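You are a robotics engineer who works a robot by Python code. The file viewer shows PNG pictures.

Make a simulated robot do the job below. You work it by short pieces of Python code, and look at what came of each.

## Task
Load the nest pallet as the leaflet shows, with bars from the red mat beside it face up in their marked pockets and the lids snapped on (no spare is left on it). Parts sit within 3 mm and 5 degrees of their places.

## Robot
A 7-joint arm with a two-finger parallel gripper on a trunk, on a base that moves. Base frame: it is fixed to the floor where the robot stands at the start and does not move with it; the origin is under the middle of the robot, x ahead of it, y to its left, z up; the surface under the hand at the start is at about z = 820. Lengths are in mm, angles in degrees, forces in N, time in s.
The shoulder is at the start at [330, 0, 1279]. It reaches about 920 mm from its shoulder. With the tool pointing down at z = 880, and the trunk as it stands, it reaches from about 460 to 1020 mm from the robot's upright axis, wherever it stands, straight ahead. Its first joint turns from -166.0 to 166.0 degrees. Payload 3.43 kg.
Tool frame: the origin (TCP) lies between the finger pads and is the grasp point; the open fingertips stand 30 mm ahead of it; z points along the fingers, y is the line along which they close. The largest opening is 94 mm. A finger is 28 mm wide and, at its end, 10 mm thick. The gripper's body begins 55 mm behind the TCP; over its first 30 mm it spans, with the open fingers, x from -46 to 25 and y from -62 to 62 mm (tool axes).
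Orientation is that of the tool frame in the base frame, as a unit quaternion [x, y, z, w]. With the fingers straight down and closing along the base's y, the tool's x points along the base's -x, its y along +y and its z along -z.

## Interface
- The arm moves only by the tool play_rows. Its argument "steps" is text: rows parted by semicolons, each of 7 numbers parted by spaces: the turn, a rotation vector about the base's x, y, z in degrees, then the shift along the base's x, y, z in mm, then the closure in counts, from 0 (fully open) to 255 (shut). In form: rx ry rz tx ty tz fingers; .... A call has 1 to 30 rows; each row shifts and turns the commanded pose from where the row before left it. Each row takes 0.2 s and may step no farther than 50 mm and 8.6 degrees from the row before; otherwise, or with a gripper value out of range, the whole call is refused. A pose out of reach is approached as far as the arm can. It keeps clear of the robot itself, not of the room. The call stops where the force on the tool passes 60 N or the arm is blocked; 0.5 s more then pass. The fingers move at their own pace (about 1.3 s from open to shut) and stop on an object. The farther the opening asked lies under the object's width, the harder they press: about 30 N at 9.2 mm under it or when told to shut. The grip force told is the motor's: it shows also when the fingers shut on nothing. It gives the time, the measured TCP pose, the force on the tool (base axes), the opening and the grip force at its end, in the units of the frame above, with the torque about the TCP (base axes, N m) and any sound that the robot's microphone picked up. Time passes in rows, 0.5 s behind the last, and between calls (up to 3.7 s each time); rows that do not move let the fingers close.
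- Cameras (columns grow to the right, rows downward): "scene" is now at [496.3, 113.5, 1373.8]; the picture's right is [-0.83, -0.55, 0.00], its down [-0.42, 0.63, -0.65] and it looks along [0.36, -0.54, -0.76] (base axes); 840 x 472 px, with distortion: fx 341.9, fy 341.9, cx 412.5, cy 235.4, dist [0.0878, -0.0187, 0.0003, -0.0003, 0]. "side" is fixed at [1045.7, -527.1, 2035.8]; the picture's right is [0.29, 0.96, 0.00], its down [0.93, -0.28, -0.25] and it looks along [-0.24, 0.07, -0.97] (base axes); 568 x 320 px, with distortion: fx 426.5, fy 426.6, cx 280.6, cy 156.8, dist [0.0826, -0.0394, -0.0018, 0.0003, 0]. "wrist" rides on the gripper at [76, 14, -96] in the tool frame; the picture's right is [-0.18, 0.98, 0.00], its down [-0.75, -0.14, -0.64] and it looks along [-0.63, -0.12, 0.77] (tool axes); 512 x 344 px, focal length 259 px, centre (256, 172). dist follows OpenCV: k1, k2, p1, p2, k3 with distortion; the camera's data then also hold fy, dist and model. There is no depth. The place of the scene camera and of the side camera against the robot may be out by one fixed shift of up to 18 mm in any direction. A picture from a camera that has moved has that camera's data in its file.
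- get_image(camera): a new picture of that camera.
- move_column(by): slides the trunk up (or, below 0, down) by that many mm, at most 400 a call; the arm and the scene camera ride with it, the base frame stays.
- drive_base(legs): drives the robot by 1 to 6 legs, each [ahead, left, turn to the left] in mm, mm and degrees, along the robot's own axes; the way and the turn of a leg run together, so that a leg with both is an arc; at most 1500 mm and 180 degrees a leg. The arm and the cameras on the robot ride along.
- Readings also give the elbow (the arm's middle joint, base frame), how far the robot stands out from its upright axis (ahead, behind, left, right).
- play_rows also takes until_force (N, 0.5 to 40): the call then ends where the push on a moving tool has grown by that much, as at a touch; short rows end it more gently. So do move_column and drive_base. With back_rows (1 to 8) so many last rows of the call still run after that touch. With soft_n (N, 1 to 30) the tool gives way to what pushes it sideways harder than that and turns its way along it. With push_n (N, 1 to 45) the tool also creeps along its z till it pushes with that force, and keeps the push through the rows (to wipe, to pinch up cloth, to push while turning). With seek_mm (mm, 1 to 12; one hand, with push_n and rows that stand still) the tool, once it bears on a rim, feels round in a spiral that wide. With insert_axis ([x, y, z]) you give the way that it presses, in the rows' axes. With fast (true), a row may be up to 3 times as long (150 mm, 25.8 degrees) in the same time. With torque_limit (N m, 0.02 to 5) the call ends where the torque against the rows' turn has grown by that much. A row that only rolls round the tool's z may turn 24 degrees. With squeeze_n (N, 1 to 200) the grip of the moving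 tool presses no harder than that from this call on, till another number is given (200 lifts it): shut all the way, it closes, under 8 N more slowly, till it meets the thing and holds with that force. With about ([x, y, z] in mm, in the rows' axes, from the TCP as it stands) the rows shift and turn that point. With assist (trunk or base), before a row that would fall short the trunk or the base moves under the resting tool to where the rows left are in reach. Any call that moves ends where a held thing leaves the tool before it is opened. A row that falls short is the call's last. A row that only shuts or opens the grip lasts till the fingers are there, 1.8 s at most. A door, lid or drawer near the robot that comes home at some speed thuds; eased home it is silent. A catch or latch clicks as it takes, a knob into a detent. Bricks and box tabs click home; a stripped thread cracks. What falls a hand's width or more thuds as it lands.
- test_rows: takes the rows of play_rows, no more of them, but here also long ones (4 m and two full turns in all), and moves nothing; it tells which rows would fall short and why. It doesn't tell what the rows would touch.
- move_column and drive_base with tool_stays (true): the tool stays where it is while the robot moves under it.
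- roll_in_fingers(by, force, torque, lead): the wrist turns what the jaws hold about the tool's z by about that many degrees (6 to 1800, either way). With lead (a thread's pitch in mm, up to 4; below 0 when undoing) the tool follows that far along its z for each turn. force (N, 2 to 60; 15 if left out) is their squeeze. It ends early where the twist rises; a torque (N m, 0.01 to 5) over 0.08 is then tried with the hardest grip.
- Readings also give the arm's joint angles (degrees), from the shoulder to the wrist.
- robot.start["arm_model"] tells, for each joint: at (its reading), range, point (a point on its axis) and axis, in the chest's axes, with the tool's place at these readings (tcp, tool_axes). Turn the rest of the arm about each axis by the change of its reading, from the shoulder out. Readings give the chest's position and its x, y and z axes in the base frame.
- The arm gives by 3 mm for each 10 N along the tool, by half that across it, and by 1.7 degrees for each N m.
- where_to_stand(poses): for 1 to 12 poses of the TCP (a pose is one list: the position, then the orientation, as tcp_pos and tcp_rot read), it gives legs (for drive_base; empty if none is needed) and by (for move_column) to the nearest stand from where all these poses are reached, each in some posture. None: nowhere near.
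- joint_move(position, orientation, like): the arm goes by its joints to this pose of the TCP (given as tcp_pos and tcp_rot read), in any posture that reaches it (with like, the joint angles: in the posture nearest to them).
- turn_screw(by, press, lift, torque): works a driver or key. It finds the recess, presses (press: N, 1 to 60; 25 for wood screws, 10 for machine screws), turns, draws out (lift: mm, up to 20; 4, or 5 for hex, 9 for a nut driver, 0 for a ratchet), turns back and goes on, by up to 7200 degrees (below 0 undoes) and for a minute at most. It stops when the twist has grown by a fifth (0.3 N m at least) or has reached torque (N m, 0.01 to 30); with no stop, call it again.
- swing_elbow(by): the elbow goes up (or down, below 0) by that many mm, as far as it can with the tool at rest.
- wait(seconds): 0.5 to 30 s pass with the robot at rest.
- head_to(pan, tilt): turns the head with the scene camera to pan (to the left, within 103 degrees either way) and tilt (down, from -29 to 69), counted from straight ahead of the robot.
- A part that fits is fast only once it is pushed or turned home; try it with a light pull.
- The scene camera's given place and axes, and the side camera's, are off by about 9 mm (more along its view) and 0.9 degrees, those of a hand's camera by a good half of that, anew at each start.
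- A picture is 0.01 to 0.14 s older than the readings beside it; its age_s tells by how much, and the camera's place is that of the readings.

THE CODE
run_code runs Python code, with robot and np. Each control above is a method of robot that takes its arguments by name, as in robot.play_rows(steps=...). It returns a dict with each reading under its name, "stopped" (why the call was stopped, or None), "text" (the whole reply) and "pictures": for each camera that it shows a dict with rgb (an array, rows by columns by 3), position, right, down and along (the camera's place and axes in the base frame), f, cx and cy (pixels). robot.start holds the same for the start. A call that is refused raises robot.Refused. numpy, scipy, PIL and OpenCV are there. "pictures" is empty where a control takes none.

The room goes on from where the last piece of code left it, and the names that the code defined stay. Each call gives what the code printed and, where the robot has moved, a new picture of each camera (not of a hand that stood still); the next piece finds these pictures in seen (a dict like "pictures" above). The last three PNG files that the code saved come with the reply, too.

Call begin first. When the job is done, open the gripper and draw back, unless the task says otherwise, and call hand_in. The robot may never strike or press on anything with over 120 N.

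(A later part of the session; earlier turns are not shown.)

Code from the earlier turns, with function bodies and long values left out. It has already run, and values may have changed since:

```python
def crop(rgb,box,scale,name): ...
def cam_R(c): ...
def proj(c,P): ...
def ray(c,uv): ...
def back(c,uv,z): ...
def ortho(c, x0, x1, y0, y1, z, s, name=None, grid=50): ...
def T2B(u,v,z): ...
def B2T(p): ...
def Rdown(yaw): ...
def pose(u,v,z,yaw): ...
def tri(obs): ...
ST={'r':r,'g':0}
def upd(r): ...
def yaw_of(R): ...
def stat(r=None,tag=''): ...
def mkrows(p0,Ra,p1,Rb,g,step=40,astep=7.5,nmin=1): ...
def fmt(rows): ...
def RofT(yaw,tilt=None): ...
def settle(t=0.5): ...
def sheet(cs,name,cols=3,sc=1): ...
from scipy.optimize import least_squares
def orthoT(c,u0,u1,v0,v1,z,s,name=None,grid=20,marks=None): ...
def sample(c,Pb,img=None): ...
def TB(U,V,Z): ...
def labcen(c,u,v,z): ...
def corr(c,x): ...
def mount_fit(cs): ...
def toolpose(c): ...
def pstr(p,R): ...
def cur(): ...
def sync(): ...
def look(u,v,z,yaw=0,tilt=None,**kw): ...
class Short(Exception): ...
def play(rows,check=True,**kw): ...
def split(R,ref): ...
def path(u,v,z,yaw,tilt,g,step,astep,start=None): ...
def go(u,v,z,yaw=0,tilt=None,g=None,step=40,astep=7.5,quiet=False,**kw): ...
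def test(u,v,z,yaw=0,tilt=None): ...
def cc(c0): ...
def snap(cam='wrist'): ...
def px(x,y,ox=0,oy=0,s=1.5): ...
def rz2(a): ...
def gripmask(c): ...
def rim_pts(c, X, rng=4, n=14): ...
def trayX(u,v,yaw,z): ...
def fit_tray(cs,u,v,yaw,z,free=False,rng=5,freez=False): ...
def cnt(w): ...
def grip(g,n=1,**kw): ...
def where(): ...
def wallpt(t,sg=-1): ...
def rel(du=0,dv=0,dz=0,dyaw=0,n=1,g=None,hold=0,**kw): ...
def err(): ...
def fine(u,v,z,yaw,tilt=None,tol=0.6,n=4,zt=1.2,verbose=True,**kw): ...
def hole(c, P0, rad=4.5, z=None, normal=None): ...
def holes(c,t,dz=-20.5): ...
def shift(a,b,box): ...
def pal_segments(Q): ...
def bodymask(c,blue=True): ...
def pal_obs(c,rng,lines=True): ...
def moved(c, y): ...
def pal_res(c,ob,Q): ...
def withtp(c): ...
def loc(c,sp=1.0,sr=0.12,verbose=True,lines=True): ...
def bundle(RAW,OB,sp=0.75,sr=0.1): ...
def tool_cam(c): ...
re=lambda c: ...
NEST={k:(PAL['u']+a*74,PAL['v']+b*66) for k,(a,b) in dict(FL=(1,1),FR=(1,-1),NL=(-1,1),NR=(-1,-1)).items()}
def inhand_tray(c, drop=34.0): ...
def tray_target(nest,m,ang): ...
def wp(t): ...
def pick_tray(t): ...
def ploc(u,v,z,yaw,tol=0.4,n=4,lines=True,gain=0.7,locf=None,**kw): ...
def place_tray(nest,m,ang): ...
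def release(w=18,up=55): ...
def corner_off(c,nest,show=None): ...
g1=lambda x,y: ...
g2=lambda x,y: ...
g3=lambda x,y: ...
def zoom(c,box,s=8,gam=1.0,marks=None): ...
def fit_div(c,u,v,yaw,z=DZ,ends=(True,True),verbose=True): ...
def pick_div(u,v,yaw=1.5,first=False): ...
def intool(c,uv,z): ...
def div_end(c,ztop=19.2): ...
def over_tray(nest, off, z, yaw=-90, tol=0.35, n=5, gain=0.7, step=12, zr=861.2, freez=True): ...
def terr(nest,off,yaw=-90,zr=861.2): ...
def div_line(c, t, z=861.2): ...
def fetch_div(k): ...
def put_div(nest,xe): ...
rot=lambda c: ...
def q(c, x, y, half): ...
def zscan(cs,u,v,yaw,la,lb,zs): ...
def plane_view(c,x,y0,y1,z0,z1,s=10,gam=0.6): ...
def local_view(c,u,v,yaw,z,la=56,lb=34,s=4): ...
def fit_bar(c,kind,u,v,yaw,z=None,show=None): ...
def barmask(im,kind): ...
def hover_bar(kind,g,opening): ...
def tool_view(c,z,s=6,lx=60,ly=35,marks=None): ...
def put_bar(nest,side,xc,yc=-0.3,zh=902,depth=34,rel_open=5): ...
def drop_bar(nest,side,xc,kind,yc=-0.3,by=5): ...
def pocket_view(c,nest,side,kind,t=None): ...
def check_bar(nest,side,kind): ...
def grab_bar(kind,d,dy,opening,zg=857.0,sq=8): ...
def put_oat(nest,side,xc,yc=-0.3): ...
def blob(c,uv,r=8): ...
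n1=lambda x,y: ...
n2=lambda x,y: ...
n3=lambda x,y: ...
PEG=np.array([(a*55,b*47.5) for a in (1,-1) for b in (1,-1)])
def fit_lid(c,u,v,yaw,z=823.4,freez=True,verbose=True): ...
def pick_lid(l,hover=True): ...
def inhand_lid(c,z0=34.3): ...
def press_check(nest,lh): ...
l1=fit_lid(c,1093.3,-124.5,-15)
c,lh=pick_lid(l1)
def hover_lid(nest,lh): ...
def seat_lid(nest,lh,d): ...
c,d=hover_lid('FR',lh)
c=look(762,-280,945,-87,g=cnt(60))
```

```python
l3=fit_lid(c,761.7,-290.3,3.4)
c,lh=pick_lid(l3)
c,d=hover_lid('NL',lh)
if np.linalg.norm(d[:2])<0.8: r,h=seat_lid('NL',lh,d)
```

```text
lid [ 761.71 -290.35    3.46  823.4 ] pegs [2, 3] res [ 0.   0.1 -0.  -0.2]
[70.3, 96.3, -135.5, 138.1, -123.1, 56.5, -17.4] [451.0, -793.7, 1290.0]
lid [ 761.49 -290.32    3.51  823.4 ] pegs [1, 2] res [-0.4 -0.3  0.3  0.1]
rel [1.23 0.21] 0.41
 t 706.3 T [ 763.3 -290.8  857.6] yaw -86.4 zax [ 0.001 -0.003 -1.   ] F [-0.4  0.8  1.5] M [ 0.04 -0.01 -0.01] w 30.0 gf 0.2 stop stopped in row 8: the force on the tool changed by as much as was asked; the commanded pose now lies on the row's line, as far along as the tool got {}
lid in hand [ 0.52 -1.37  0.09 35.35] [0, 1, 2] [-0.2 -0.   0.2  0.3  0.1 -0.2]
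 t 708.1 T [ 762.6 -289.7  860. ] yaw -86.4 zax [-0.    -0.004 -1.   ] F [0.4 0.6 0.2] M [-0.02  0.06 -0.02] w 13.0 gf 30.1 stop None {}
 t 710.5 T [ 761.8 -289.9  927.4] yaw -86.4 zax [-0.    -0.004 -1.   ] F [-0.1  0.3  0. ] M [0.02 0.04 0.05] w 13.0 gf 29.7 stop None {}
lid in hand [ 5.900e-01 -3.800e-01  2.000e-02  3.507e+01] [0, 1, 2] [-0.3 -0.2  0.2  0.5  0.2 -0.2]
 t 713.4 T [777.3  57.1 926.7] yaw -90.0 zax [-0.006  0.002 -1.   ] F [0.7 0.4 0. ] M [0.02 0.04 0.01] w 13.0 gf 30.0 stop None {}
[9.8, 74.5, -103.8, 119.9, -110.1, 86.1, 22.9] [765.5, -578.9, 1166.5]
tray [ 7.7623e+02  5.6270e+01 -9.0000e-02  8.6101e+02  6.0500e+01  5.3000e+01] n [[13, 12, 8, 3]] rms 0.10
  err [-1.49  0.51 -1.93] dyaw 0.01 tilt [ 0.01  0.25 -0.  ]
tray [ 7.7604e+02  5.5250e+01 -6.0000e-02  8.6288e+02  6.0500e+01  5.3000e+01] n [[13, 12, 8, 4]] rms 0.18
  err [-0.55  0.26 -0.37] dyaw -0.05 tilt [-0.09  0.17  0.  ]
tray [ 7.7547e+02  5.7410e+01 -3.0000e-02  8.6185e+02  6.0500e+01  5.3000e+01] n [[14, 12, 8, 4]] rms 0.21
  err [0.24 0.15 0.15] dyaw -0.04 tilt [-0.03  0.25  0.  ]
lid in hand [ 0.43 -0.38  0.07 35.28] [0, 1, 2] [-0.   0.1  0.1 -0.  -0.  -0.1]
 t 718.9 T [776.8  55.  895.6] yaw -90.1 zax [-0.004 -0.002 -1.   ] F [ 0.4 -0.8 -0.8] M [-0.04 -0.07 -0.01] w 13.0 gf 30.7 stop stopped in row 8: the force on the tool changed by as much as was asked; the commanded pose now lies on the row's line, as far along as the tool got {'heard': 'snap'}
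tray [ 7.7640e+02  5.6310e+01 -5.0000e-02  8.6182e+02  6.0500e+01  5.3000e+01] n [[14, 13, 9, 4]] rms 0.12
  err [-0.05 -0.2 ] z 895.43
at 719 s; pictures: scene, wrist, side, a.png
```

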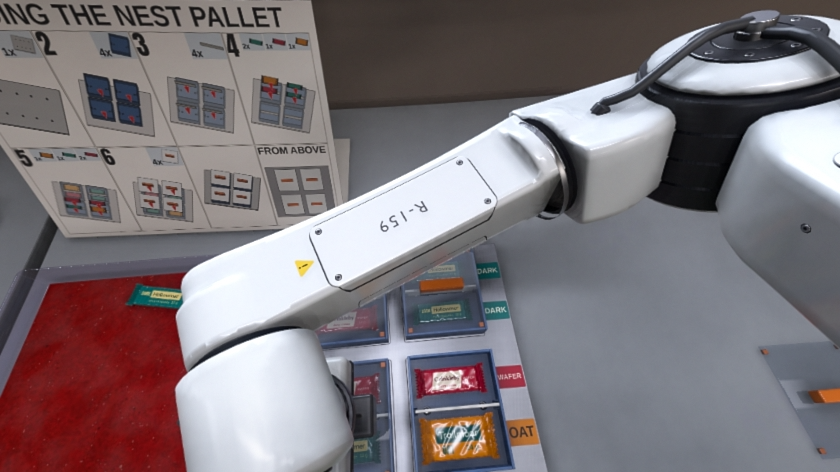

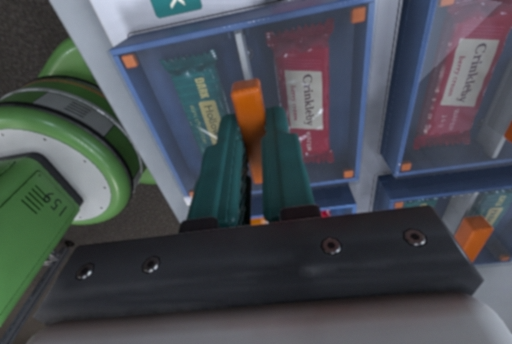

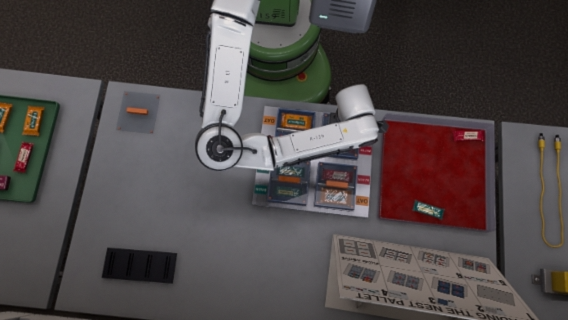

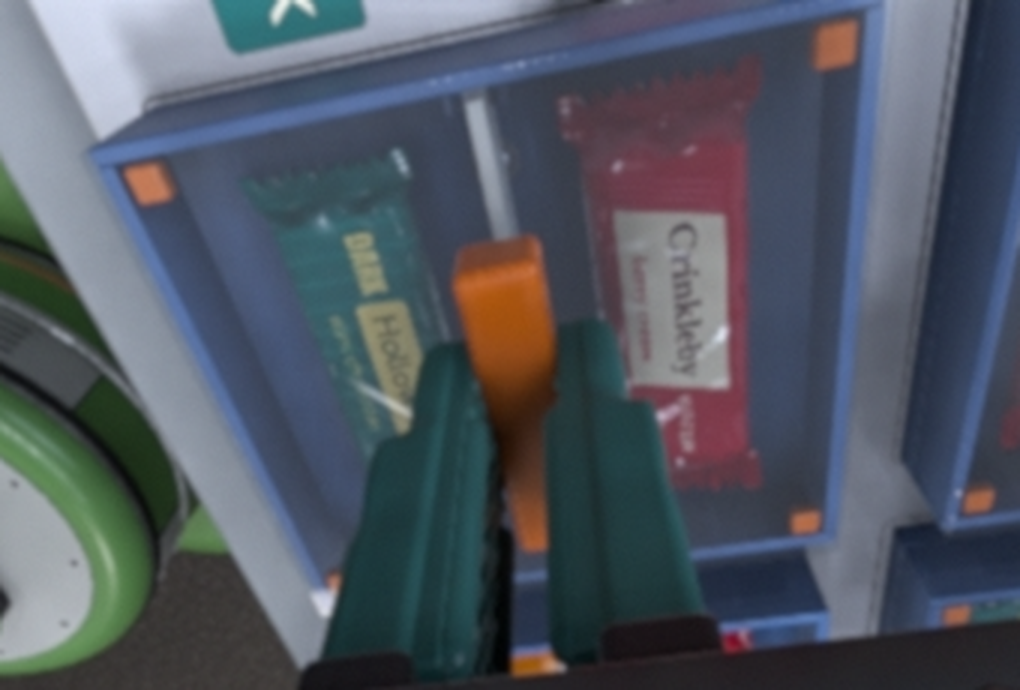

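```python
ca,cb=press_check('NL',lh)
release(w=30)
go(820,-250,955,-90,quiet=True)
c=look(758,-535,945,-88,g=cnt(70)); print(ST['r']['joint angles'],ST['r']['elbow'])
orthoT(c,670,850,-645,-465,823.4,4,'a.png');
```

```text
t 720.4 T [776.9  55.2 895.4] yaw -90.0 zax [-0.004 -0.007 -1.   ] F [ 1.9 -5.4 12.8] M [-0.19 -0.06  0.02] w 13.0 gf 30.1 stop None {}
  mean [ 1.73 -4.37 12.42]
tray [ 7.7713e+02  5.6670e+01 -5.0000e-02  8.6106e+02  6.0500e+01  5.3000e+01] n [[14, 13, 9, 5]] rms 0.12
  err [-0.02 -0.27] z 895.44
 t 722.0 T [776.1  57.  898.5] yaw -90.0 zax [-0.003 -0.005 -1.   ] F [ 0.3 -2.8 -3.4] M [-0.14 -0.01 -0.02] w 13.0 gf 30.3 stop None {}
  pull mean [-0.13 -2.95 -3.3 ] None
T [776.15  56.12 897.9 ] yaw -89.96 zax [-0.0046 -0.0032 -1.    ]
tray [7.7557e+02 5.6520e+01 1.2000e-01 8.6374e+02 6.0500e+01 5.3000e+01] n [[14, 13, 9, 4]] rms 0.15
  tcp over rim 34.15635431599151 was 34.242857471592174
 t 725.2 T [776.   56.  895.8] yaw -90.0 zax [-0.003 -0.005 -1.   ] F [ 0.  -4.1  6.2] M [-0.21 -0.09 -0.04] w 13.0 gf 30.2 stop None {}
  mean [-0.94 -4.37  6.7 ]
 t 726.1 T [776.3  56.  896.3] yaw -90.0 zax [-0.003 -0.005 -1.   ] F [-0.6 -3.4 -4.4] M [-0.17  0.01  0.02] w 13.0 gf 30.0 stop None {}
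  mean [-0.42 -3.54 -3.12]
 t 729.6 T [774.9  55.5 950.8] yaw -90.0 zax [-0.006  0.002 -1.   ] F [-0.  -0.4  0. ] M [-0.04 -0.02  0.01] w 30.1 gf 0.1 stop None {}
T [ 758.17 -538.39  944.15] yaw -87.79 zax [ 1.e-04  5.e-04 -1.e+00] | read [ 755.6 -537.9  945.1]
[107.8, 104.1, -124.8, 112.9, -89.3, 52.8, -91.6] [235.5, -715.3, 1351.2]
at 734 s; pictures: scene, wrist, side, a.png
```

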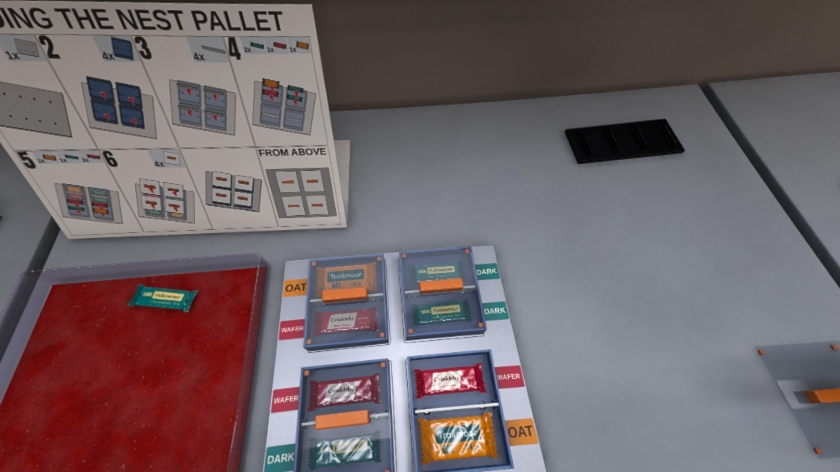

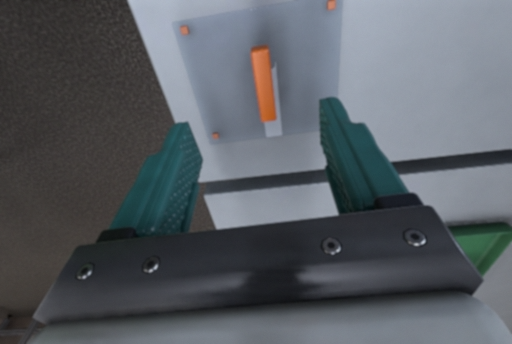

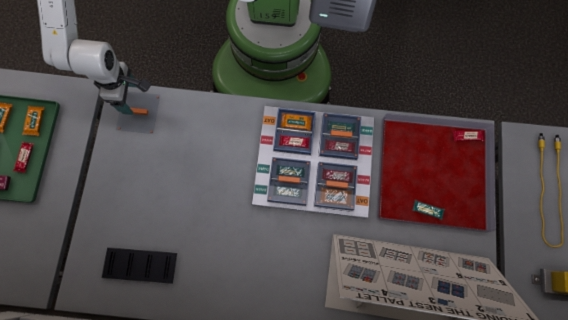

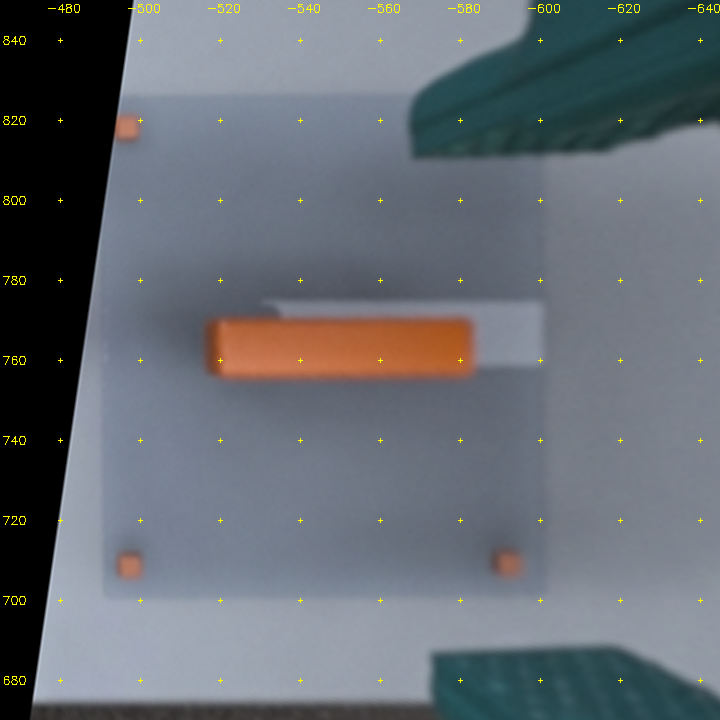

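```python
l4=fit_lid(c,763.7,-544.5,0.2)
c,lh=pick_lid(l4)
go(830,-300,930,-90,quiet=True,step=30)
c,d=hover_lid('NR',lh)
if np.linalg.norm(d[:2])<0.8: r,h=seat_lid('NR',lh,d)
```

```text
Traceback (most recent call last):
  File "code106", line 2, in <module>
    l4=fit_lid(c,763.7,-544.5,0.2)
  File "code96", line 15, in fit_lid
    s_=least_squares(f,x); x=s_.x
  File "code96", line 14, in <lambda>
    f=lambda y:np.r_[np.concatenate([proj(c,trayX(*y)(*PEG[k]))-uv for k,uv in obs]),(y[3]-z)*(0.02 if freez and len(obs)>2 else 10)]
                                     ~~~~~~~~~~~~~~~~~~~~~~~~~~^~~
TypeError: unsupported operand type(s) for -: 'float' and 'NoneType'
at 734 s; pictures: none, as the robot has not moved
```

```python
def fit_lid(c,u,v,yaw,z=823.4,freez=True,verbose=True):
    x=np.array([u,v,yaw,z],float); im=np.asarray(c['rgb'],np.float32)
    for it,r in enumerate((13,8)):
        X=trayX(*x); obs=[]
        for k,(a,b) in enumerate(PEG):
            uv=proj(c,X(a,b))
            if not(7<uv[0]<505 and 7<uv[1]<200): continue
            q_=blob(c,uv,r); q_=None if q_ is None else blob(c,q_,9)
            if q_ is not None and (im[int(round(q_[1])),int(round(q_[0]))]@[1,0,-1])>20: obs.append((k,q_))
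        f=lambda y:np.r_[np.concatenate([proj(c,trayX(*y)(*PEG[k]))-uv for k,uv in obs]),(y[3]-z)*(0.02 if freez and len(obs)>2 else 10)]
        s_=least_squares(f,x); x=s_.x
    print('lid',x.round(2),'pegs',[k for k,_ in obs],'res',s_.fun[:-1].round(1)); return x
l4=fit_lid(c,763.7,-544.5,0.2)
c,lh=pick_lid(l4)
go(830,-300,930,-90,quiet=True,step=30)
c,d=hover_lid('NR',lh)
if np.linalg.norm(d[:2])<0.8: r,h=seat_lid('NR',lh,d)
```

```text
lid [ 7.6386e+02 -5.4442e+02  3.1000e-01  8.2340e+02] pegs [2, 3] res [-0.  -0.1  0.   0.2]
[104.4, 97.3, -129.4, 106.6, -94.3, 50.3, -89.3] [248.8, -732.9, 1302.4]
lid [ 7.6364e+02 -5.4513e+02  3.3000e-01  8.2340e+02] pegs [0, 1, 2] res [-0.   0.1  0.1 -0.1 -0.1 -0. ]
rel [-1.11 -0.45] -0.34
 t 740.7 T [ 761.6 -543.   856.9] yaw -89.8 zax [ 0.  0. -1.] F [-0.4  0.2  1.4] M [ 0.   -0.03 -0.01] w 30.0 gf 0.0 stop stopped in row 8: the force on the tool changed by as much as was asked; the commanded pose now lies on the row's line, as far along as the tool got {}
lid in hand [-0.07  0.95 -0.14 34.32] [0, 1, 2] [-0.   0.1  0.1 -0.  -0.  -0.1]
 t 743.1 T [ 761.3 -544.4  858.1] yaw -89.8 zax [-0.002  0.001 -1.   ] F [0.6 0.5 0.1] M [-0.05 -0.01  0.01] w 12.9 gf 30.0 stop None {}
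 t 745.8 T [ 762.4 -544.9  928.7] yaw -89.8 zax [-0.002  0.001 -1.   ] F [-0.1 -0.2 -0.7] M [ 0.02  0.02 -0.01] w 12.9 gf 30.3 stop None {}
lid in hand [ 1.900e-01 -4.100e-01  2.000e-02  3.507e+01] [0, 1, 2] [ 0.1  0.1  0.  -0.1 -0.1  0. ]
 t 750.2 T [775.9 -75.4 926.1] yaw -89.8 zax [-0.002  0.004 -1.   ] F [-0.9 -0.9 -0.3] M [-0.03 -0.    0.02] w 12.9 gf 30.3 stop None {}
[38.4, 68.7, -110.3, 134.8, -119.0, 91.5, 9.9] [643.9, -702.1, 1143.0]
tray [ 7.7659e+02 -7.6460e+01 -2.2000e-01  8.6068e+02  6.0500e+01  5.3000e+01] n [[14, 12, 10, 4]] rms 0.21
  err [ 0.66 -1.31 -0.24] dyaw -0.34 tilt [-0.01  0.01  0.  ]
tray [ 7.7658e+02 -7.6150e+01 -2.5000e-01  8.6136e+02  6.0500e+01  5.3000e+01] n [[13, 12, 9, 3]] rms 0.19
  err [-0.52 -0.32 -0.07] dyaw 0.15 tilt [-0.02  0.07  0.  ]
tray [ 7.7660e+02 -7.6180e+01 -2.4000e-01  8.6135e+02  6.0500e+01  5.3000e+01] n [[13, 12, 9, 3]] rms 0.18
  err [-0.5  -0.36 -0.09] dyaw 0.16 tilt [-0.02  0.08  0.  ]
tray [ 7.7708e+02 -7.6580e+01 -1.8000e-01  8.6129e+02  6.0500e+01  5.3000e+01] n [[13, 12, 8, 2]] rms 0.17
  err [-0.51  0.72 -0.64] dyaw -0.35 tilt [ 0.05  0.02 -0.  ]
tray [ 7.7686e+02 -7.6950e+01 -1.6000e-01  8.6150e+02  6.0500e+01  5.3000e+01] n [[14, 12, 8, 3]] rms 0.25
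  err [ 0.28  0.6  -0.16] dyaw 0.17 tilt [-0.04  0.09  0.  ]
lid in hand [ 1.000e-02 -3.300e-01  4.000e-02  3.564e+01] [0, 1, 2] [ 0.1  0.1 -0.  -0.2 -0.1  0. ]
 t 757.7 T [776.7 -75.5 896.8] yaw -90.3 zax [-0.003 -0.001 -1.   ] F [-1.3 -1.2  1.1] M [-0.03 -0.    0.01] w 12.9 gf 30.4 stop stopped in row 8: the force on the tool changed by as much as was asked; the commanded pose now lies on the row's line, as far along as the tool got {'heard': 'snap'}
tray [ 7.7700e+02 -7.6780e+01 -3.0000e-01  8.6071e+02  6.0500e+01  5.3000e+01] n [[14, 14, 9, 5]] rms 0.21
  err [ 0.07 -0.05] z 895.67
at 758 s; pictures: scene, wrist, side, a.png
```

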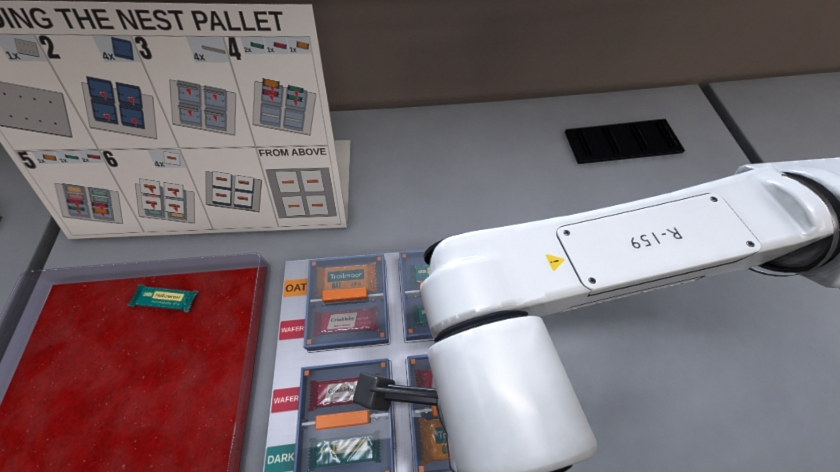

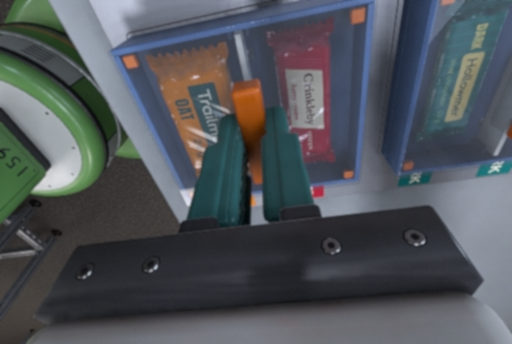

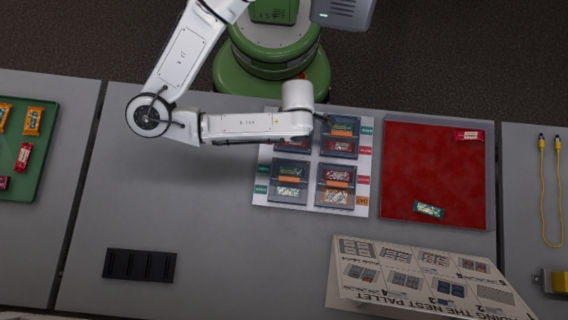

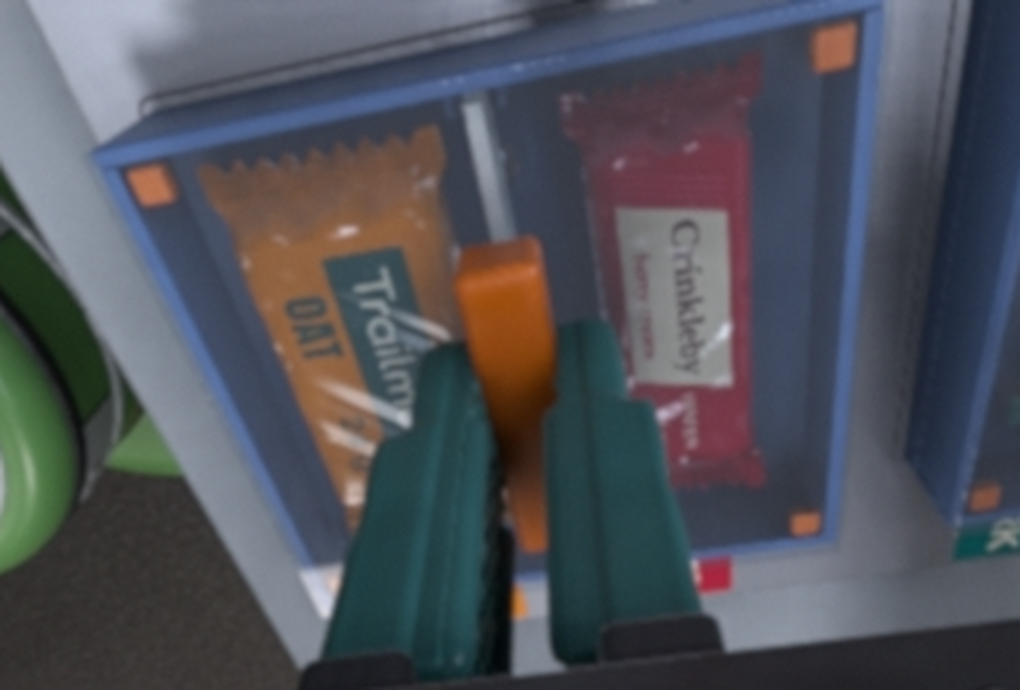

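```python
ca,cb=press_check('NR',lh)
if ST['r']['mean force'][2]<0: rel(dz=-1.2,hold=2); stat()
release(w=30)
go(800,-60,975,-90,g=0,quiet=True)
ims=[]; FIN={}
for k in ('NR','NL','FL','FR'):
    c=look(NEST[k][0],NEST[k][1]+8,955,-90); c=loc(c); FIN[k]=c
    t=fit_tray([c],*NEST[k],0,861.2,freez=True); print(k,'tray off',(t[:2]-NEST[k]).round(2))
    try: fit_lid(c,*t[:3],z=t[3]-1.2)
    except Exception as e: print(e)
    kinds=dict(FL='OR',FR='GG',NL='RG',NR='RO')[k]
    ims.append(np.vstack([pocket_view(c,k,1,kinds[0],t),pocket_view(c,k,-1,kinds[1],t)]))
sheet([ims[2],ims[3],ims[1],ims[0]],'a.png',cols=2,sc=0.8)
```

```text
t 759.1 T [776.7 -75.5 896.7] yaw -90.2 zax [-0.003 -0.001 -1.   ] F [-1.2 -1.6 14.9] M [-0.07 -0.01  0.  ] w 12.9 gf 29.8 stop None {}
  mean [ 0.24 -0.83 15.53]
tray [ 7.7702e+02 -7.6770e+01 -2.6000e-01  8.6069e+02  6.0500e+01  5.3000e+01] n [[14, 13, 9, 5]] rms 0.20
  err [ 0.08 -0.05] z 895.69
 t 760.6 T [777.2 -75.8 897.8] yaw -90.2 zax [-0.006 -0.001 -1.   ] F [-1.4 -0.3 -2.6] M [0.01 0.05 0.03] w 12.9 gf 30.2 stop None {}
  pull mean [-0.53 -0.18 -2.57] None
T [777.2  -76.25 898.47] yaw -90.28 zax [-3.5e-03 -3.0e-04 -1.0e+00]
tray [ 7.7663e+02 -7.6130e+01 -2.5000e-01  8.6406e+02  6.0500e+01  5.3000e+01] n [[14, 14, 9, 5]] rms 0.23
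  tcp over rim 34.41047591555389 was 34.489933753874425
 t 763.8 T [777.1 -75.5 896. ] yaw -90.2 zax [-0.001 -0.002 -1.   ] F [ 1.8 -1.   7.8] M [-0.05  0.01  0.04] w 12.9 gf 29.7 stop None {}
  mean [ 1.94 -0.61  6.12]
 t 764.7 T [777.1 -75.5 896. ] yaw -90.2 zax [-0.003 -0.001 -1.   ] F [-0.8 -0.2  1. ] M [ 0.03 -0.05  0.01] w 12.9 gf 30.5 stop None {}
  mean [-1.26 -0.41  0.39]
 t 767.4 T [776.3 -76.3 950.5] yaw -90.2 zax [-0.003 -0.001 -1.   ] F [0.3 0.  0.3] M [0.   0.02 0.03] w 30.3 gf 0.1 stop None {}
T [777.67 -67.11 955.25] yaw -89.90 zax [-1.5e-03 -5.0e-04 -1.0e+00] | read [777.  -66.6 956.3]
loc T [776.97 -67.53 955.6 ] yaw -89.92 zax [-2.2e-03 -6.0e-04 -1.0e+00] | d [-0.7  -0.42  0.35] n 22 rms 0.11 sd [0.27 0.21 0.31]
tray [ 7.7681e+02 -7.5870e+01 -3.1000e-01  8.6205e+02  6.0500e+01  5.3000e+01] n [[5, 14, 10, 10]] rms 0.47
NR tray off [0.6  0.05]
lid [ 7.7693e+02 -7.6420e+01 -3.1000e-01  8.5997e+02] pegs [0, 1, 2, 3] res [-0.1  0.   0.1  0.   0.  -0.1  0.   0. ]
T [777.66  65.02 955.43] yaw -89.82 zax [-0.0031 -0.0013 -1.    ] | read [776.6  66.  955.6]
no pallet features
tray [7.7795e+02 5.6500e+01 1.4000e-01 8.6101e+02 6.0500e+01 5.3000e+01] n [[4, 14, 10, 12]] rms 0.34
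NL tray off [1.74 0.42]
lid [778.19  56.16   0.   859.66] pegs [0, 1, 2, 3] res [-0.  -0.   0.1  0.   0.  -0.  -0.  -0. ]
T [925.49  63.87 955.27] yaw -89.94 zax [-1.5e-03 -7.0e-04 -1.0e+00] | read [925.1  66.6 954.9]
loc T [925.53  64.98 955.47] yaw -89.94 zax [-1.1e-03 -6.0e-04 -1.0e+00] | d [0.04 1.11 0.21] n 21 rms 0.10 sd [0.47 0.29 0.54]
tray [ 9.2385e+02  5.5960e+01 -1.4000e-01  8.6198e+02  6.0500e+01  5.3000e+01] n [[8, 9, 11, 12]] rms 0.25
FL tray off [-0.36 -0.11]
lid [ 9.2242e+02  5.4120e+01 -2.4000e-01  8.5736e+02] pegs [0, 1, 2, 3] res [ 1.  -1.2 -1.5  0.3  0.4  1.3 -0.3 -0.4]
T [925.41 -69.16 953.08] yaw -89.93 zax [-3.4e-03 -5.0e-04 -1.0e+00] | read [924.1 -66.8 953.5]
loc T [924.87 -68.16 954.04] yaw -89.94 zax [-3.7e-03 -7.0e-04 -1.0e+00] | d [-0.54  1.    0.96] n 7 rms 0.07 sd [0.39 0.3  0.54]
tray [ 9.2552e+02 -7.6460e+01 -7.0000e-02  8.6223e+02  6.0500e+01  5.3000e+01] n [[6, 8, 10, 5]] rms 0.14
FR tray off [ 1.31 -0.54]
lid [ 9.2537e+02 -7.6700e+01 -6.0000e-02  8.6036e+02] pegs [0, 1, 2, 3] res [-0.1  0.   0.1  0.   0.  -0.1 -0.   0.1]
at 775 s; pictures: scene, wrist, side, a.png
```

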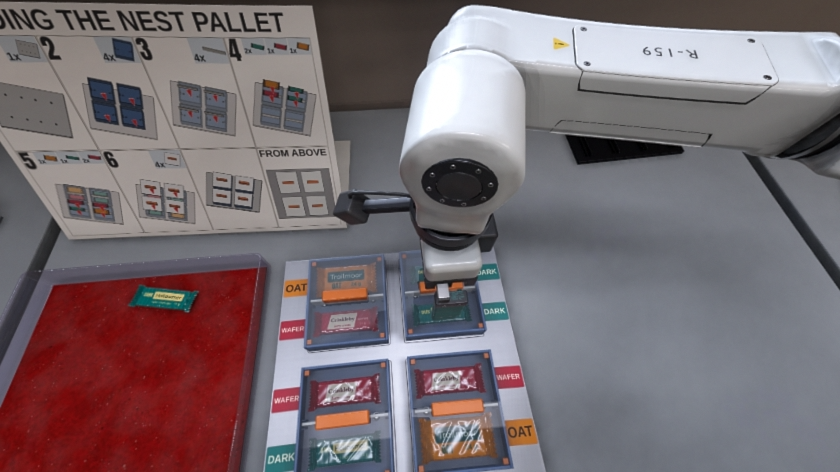

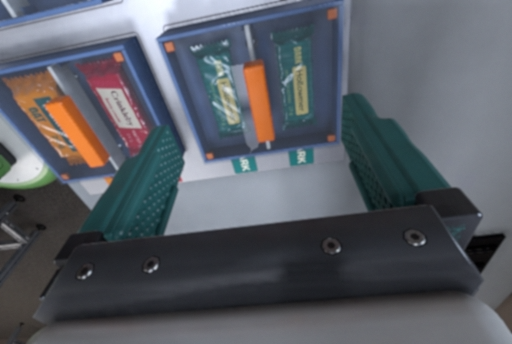

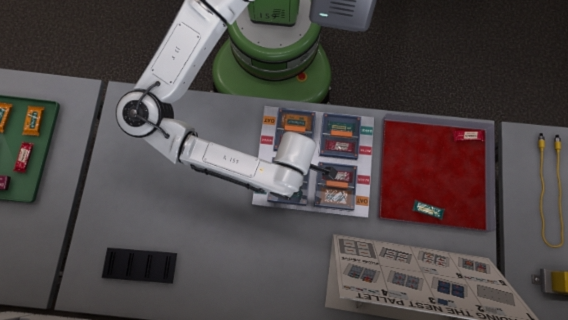

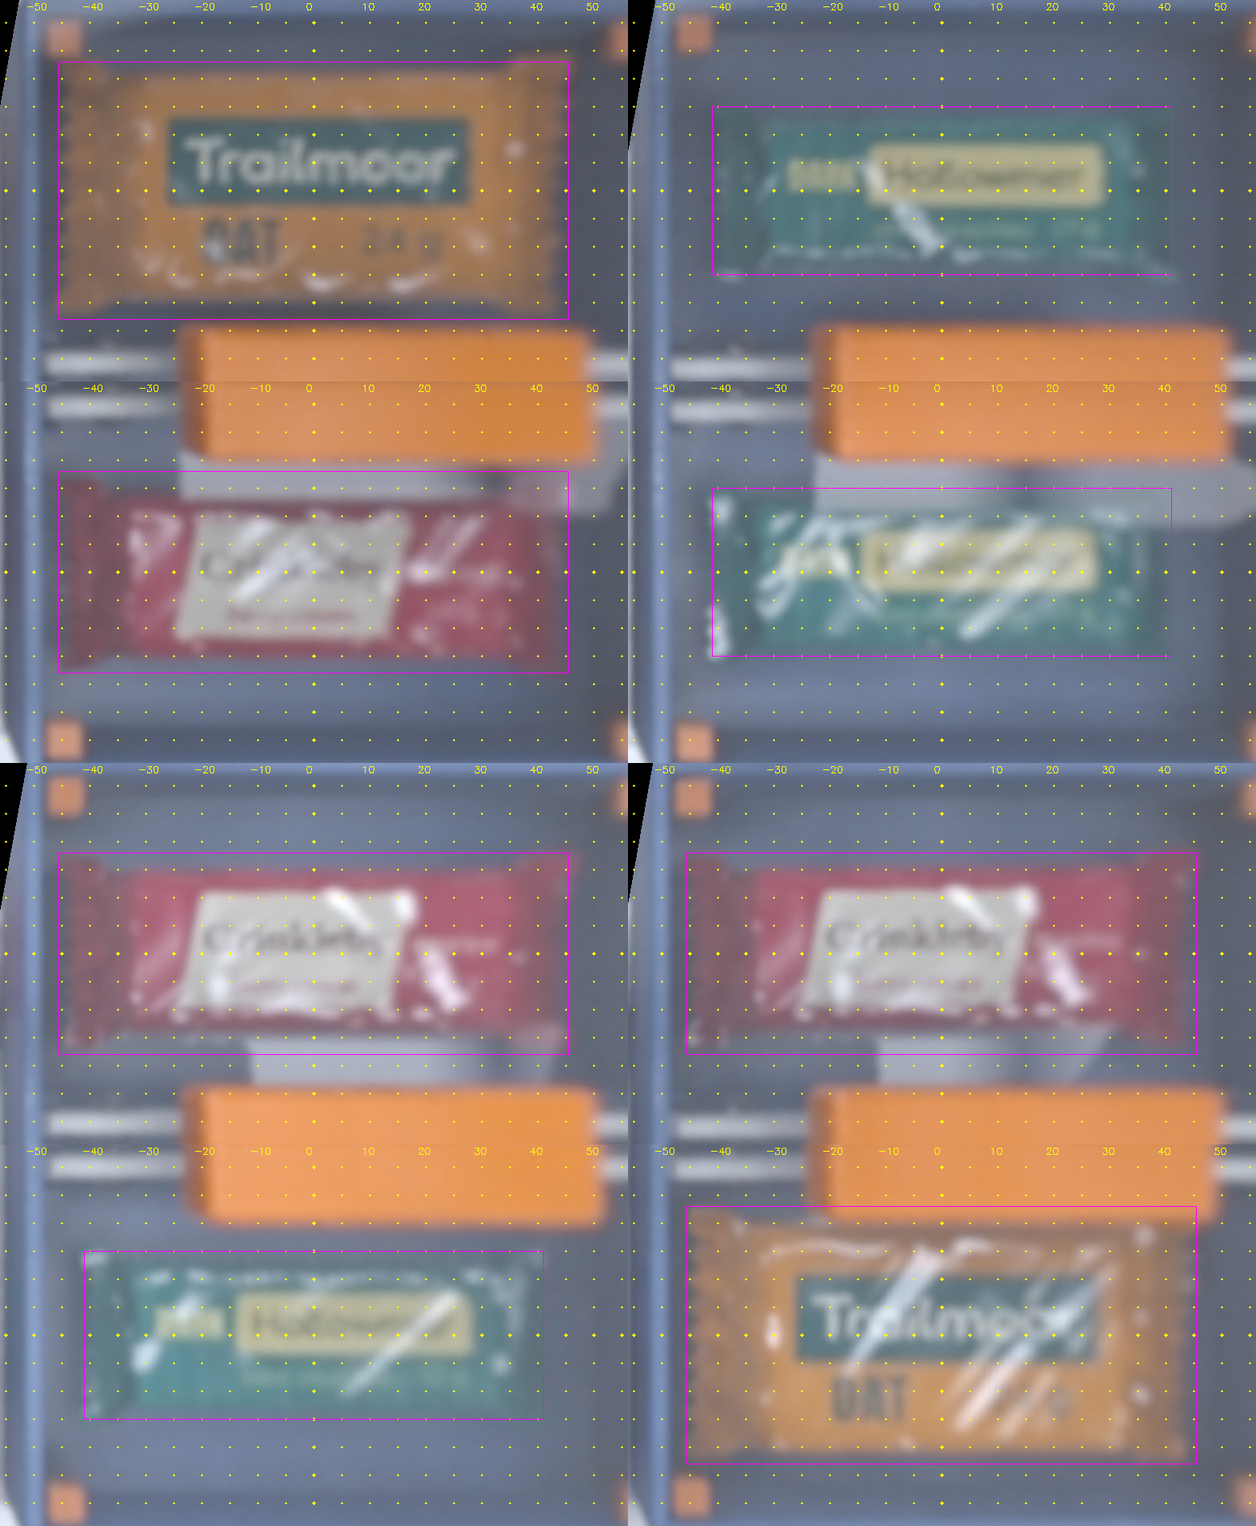

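```python
r = go(925,-68,1050,-90)
print(r['text'] if isinstance(r,dict) else r)
r = go(800,-330,1080,-60)
print(r['text'] if isinstance(r,dict) else r)
```

```text
t 776.0 T [ 923.5  -67.1 1050.7] yaw -89.8 zax [-0.003 -0.001 -1.   ] F [ 0.3 -0.5 -0.6] M [-0.01 -0.04  0.01] w 93.6 gf 0.0 stop None {}
time_s: 776.0
tcp_pos: [823.9, -422.6, 1050.7]
tcp_rot: [0.833, 0.553, -0.001, -0.001]
wrist_force: [0.1, -0.6, -0.6]
wrist_torque: [-0.02, -0.03, 0.01]
gripper_width: 93.6
grasp_force: 0.0
joint angles: [36.1, 79.8, -86.4, 116.7, -97.5, 97.8, -10.1]
elbow: [669.4, -712.2, 1211.8]
joints allow a turn about the tool's z of: [180.0, -160.0]
trunk travel left (down, up): [-474.0, 136.0]
robot x, y, heading: [144.6, -292.6, -22.6]
stands out: [785.0, 450.0, 346.0, 338.0]
chest position: [447.8, -419.2, 1278.4]
chest axes: [[0.9221, -0.3868, -0.0002], [0.3868, 0.9221, 0.0], [0.0002, -0.0001, 1.0]]
head pan, tilt: [-4.9, 62.1]
 t 778.1 T [ 798.6 -327.4 1081.3] yaw -59.8 zax [-0.001  0.004 -1.   ] F [0.7 0.5 0.9] M [-0.   -0.02 -0.03] w 93.6 gf 0.1 stop None {}
time_s: 778.1
tcp_pos: [607.2, -613.4, 1081.3]
tcp_rot: [0.661, 0.75, 0.002, -0.001]
wrist_force: [0.8, 0.2, 0.9]
wrist_torque: [-0.01, -0.02, -0.03]
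gripper_width: 93.6
grasp_force: 0.1
joint angles: [94.0, 85.3, -87.2, 139.7, -90.8, 95.2, -74.4]
elbow: [315.3, -766.7, 1255.6]
joints allow a turn about the tool's z of: [240.0, -90.0]
trunk travel left (down, up): [-474.0, 136.0]
robot x, y, heading: [144.7, -292.6, -22.5]
stands out: [646.0, 450.0, 346.0, 446.0]
chest position: [448.3, -418.4, 1284.7]
chest axes: [[0.9222, -0.3866, -0.0002], [0.3866, 0.9222, 0.0001], [0.0001, -0.0001, 1.0]]
head pan, tilt: [-4.9, 62.1]
at 778 s; pictures: scene, wrist, side
```

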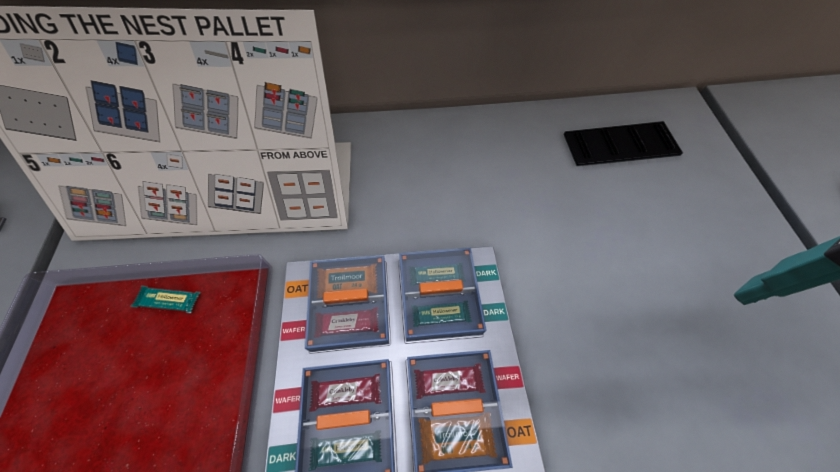

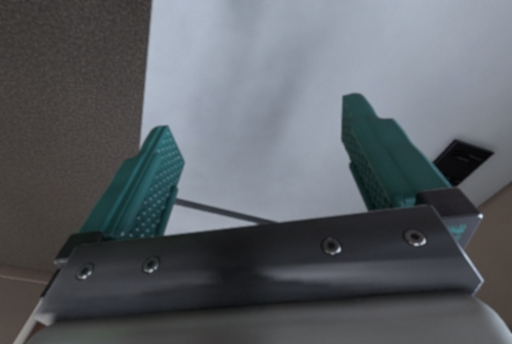

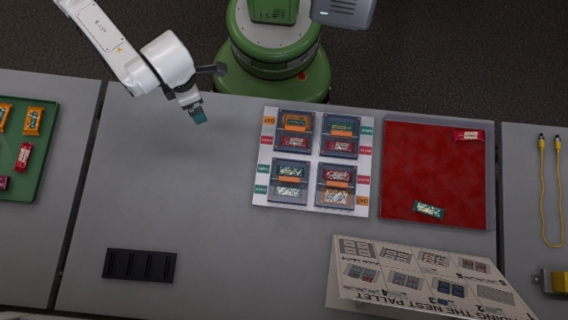

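```python
from PIL import Image
a = Image.fromarray(seen['scene']['rgb']).crop((240,230,580,472)).resize((1360,968), Image.LANCZOS); a.save('final_scene.png')
b = Image.fromarray(seen['side']['rgb']).crop((235,90,510,240)).resize((1375,750), Image.LANCZOS); b.save('final_side.png')
c = Image.fromarray(seen['scene']['rgb']).crop((0,0,360,250)).resize((1440,1000), Image.LANCZOS); c.save('final_leaflet.png')
```

```text
at 778 s; pictures: final_scene.png, final_side.png, final_leaflet.png
```

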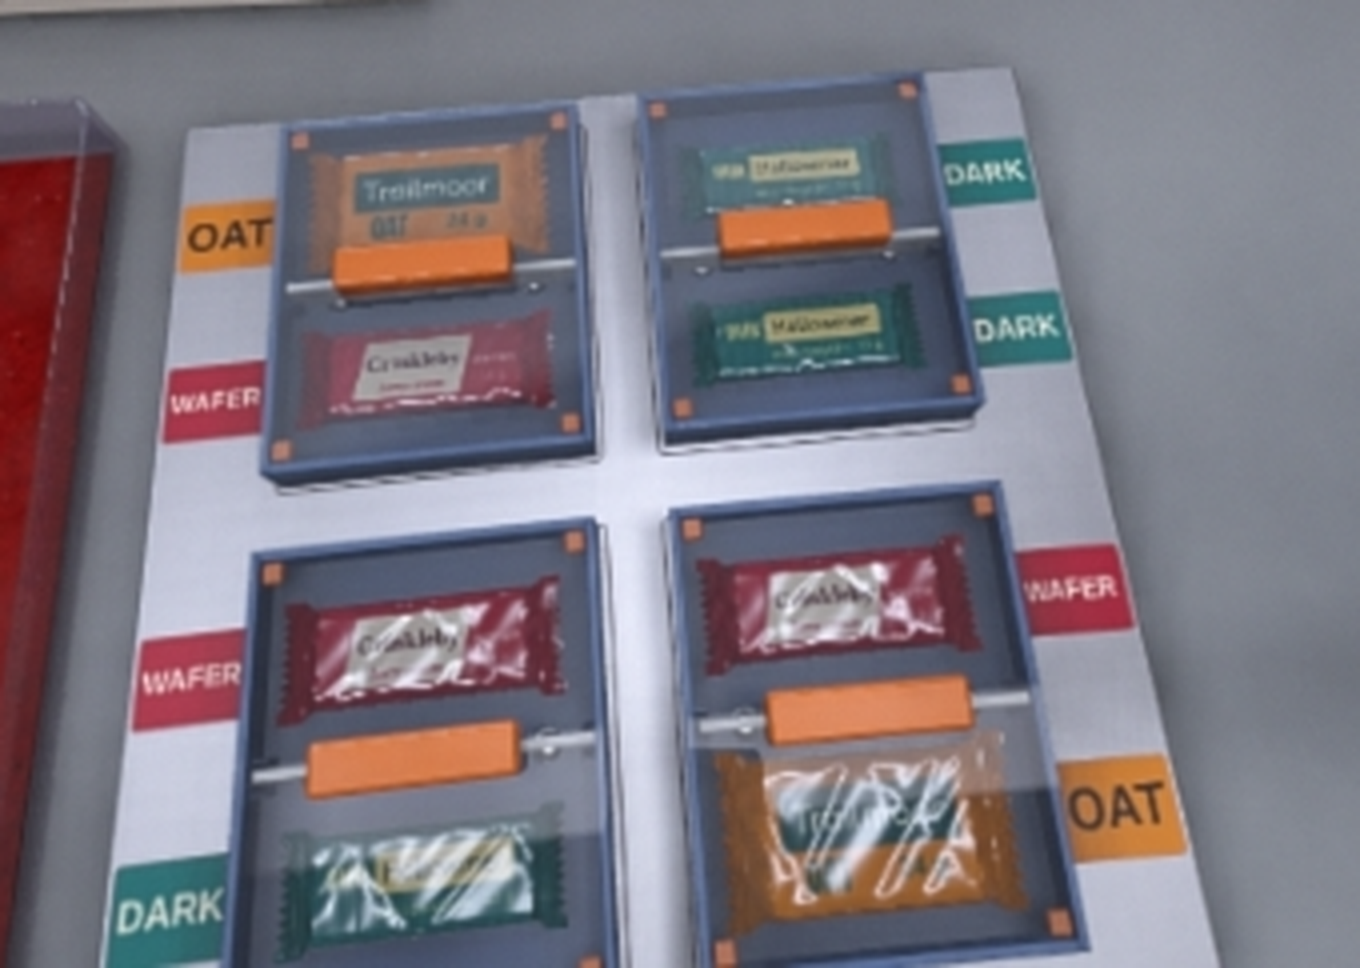

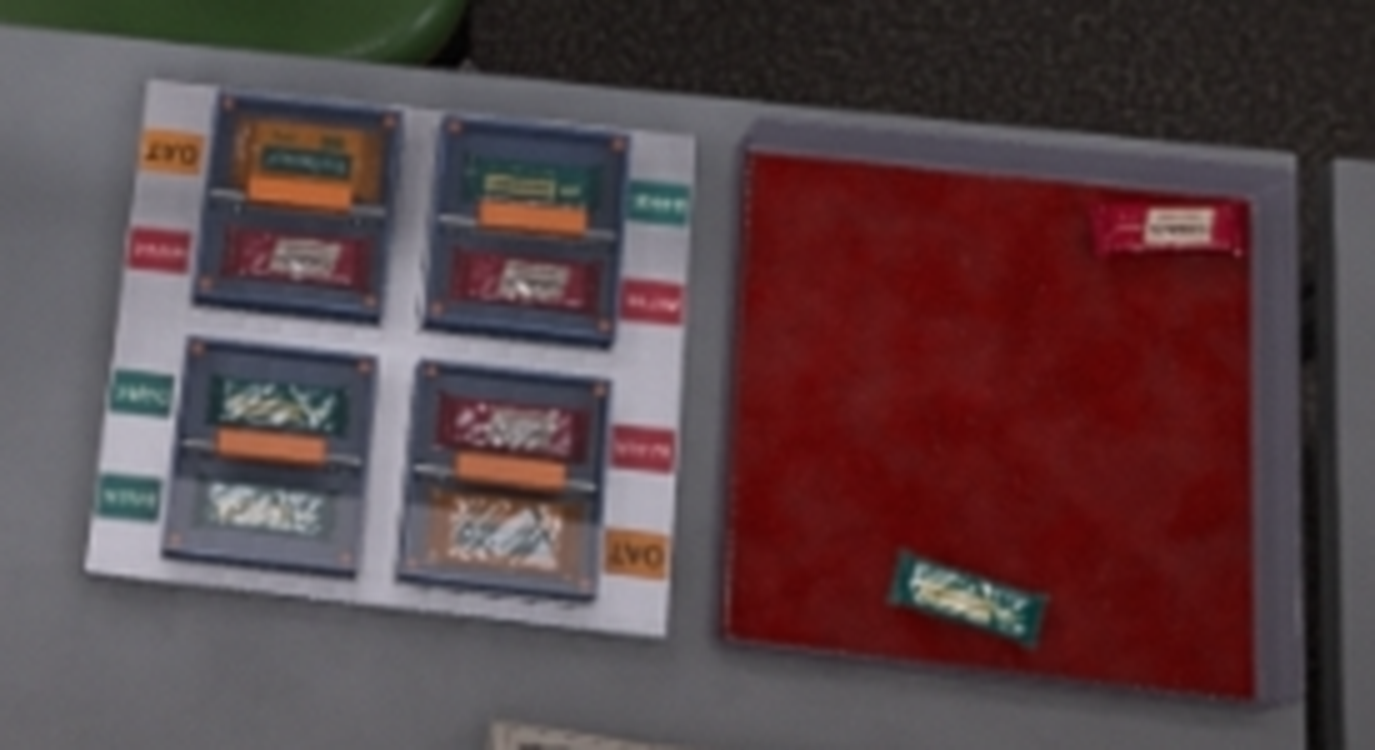

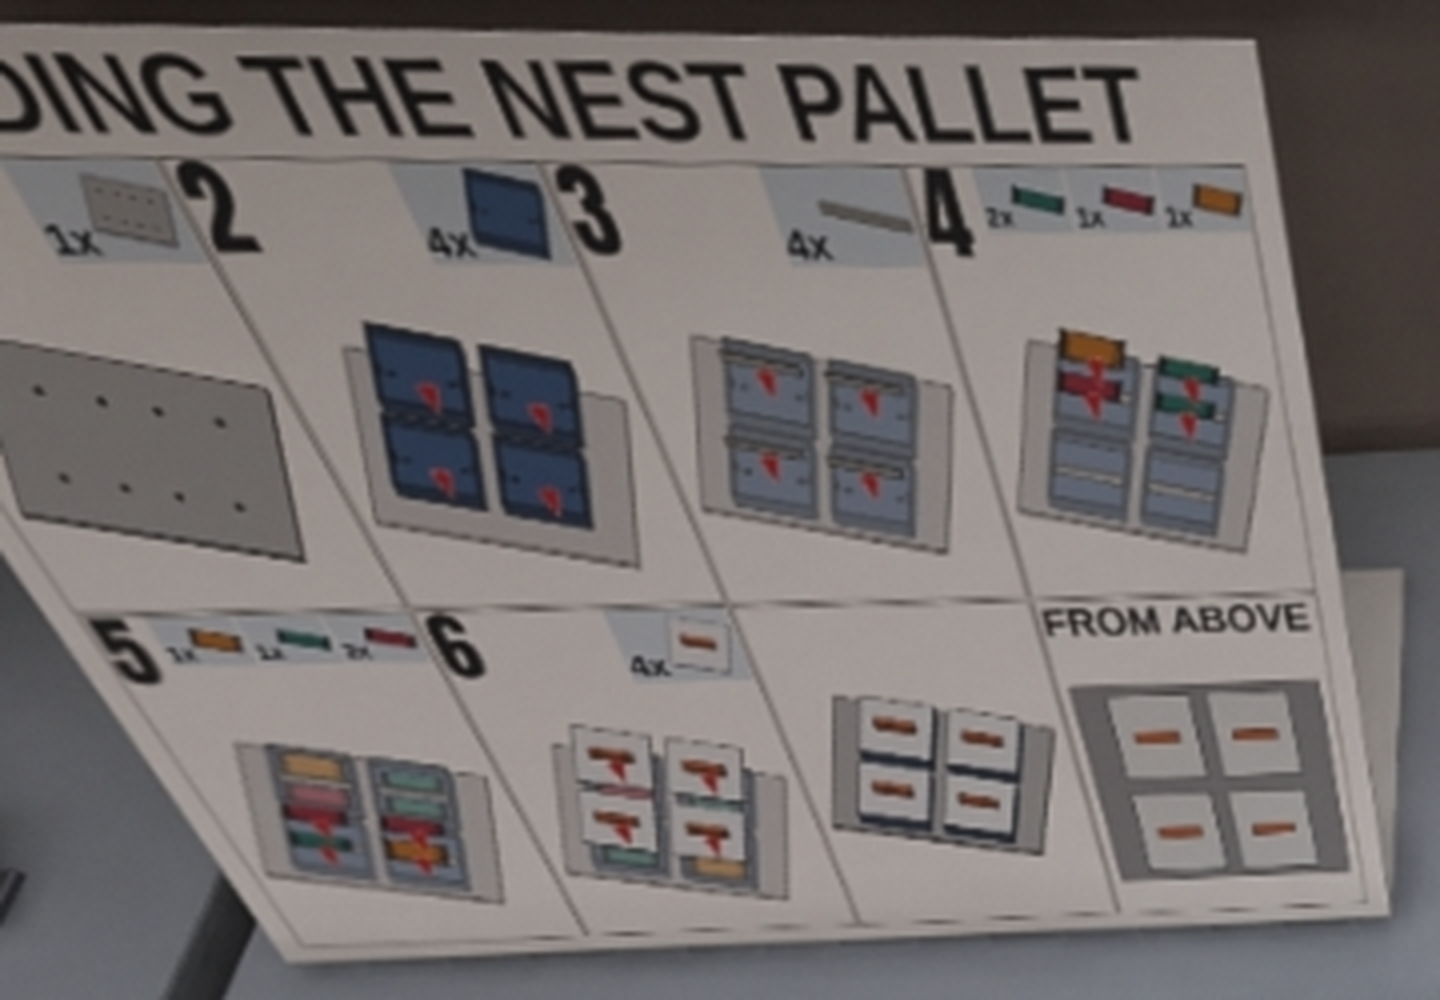

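Request:
hand_in()

```text
Handed in.
```

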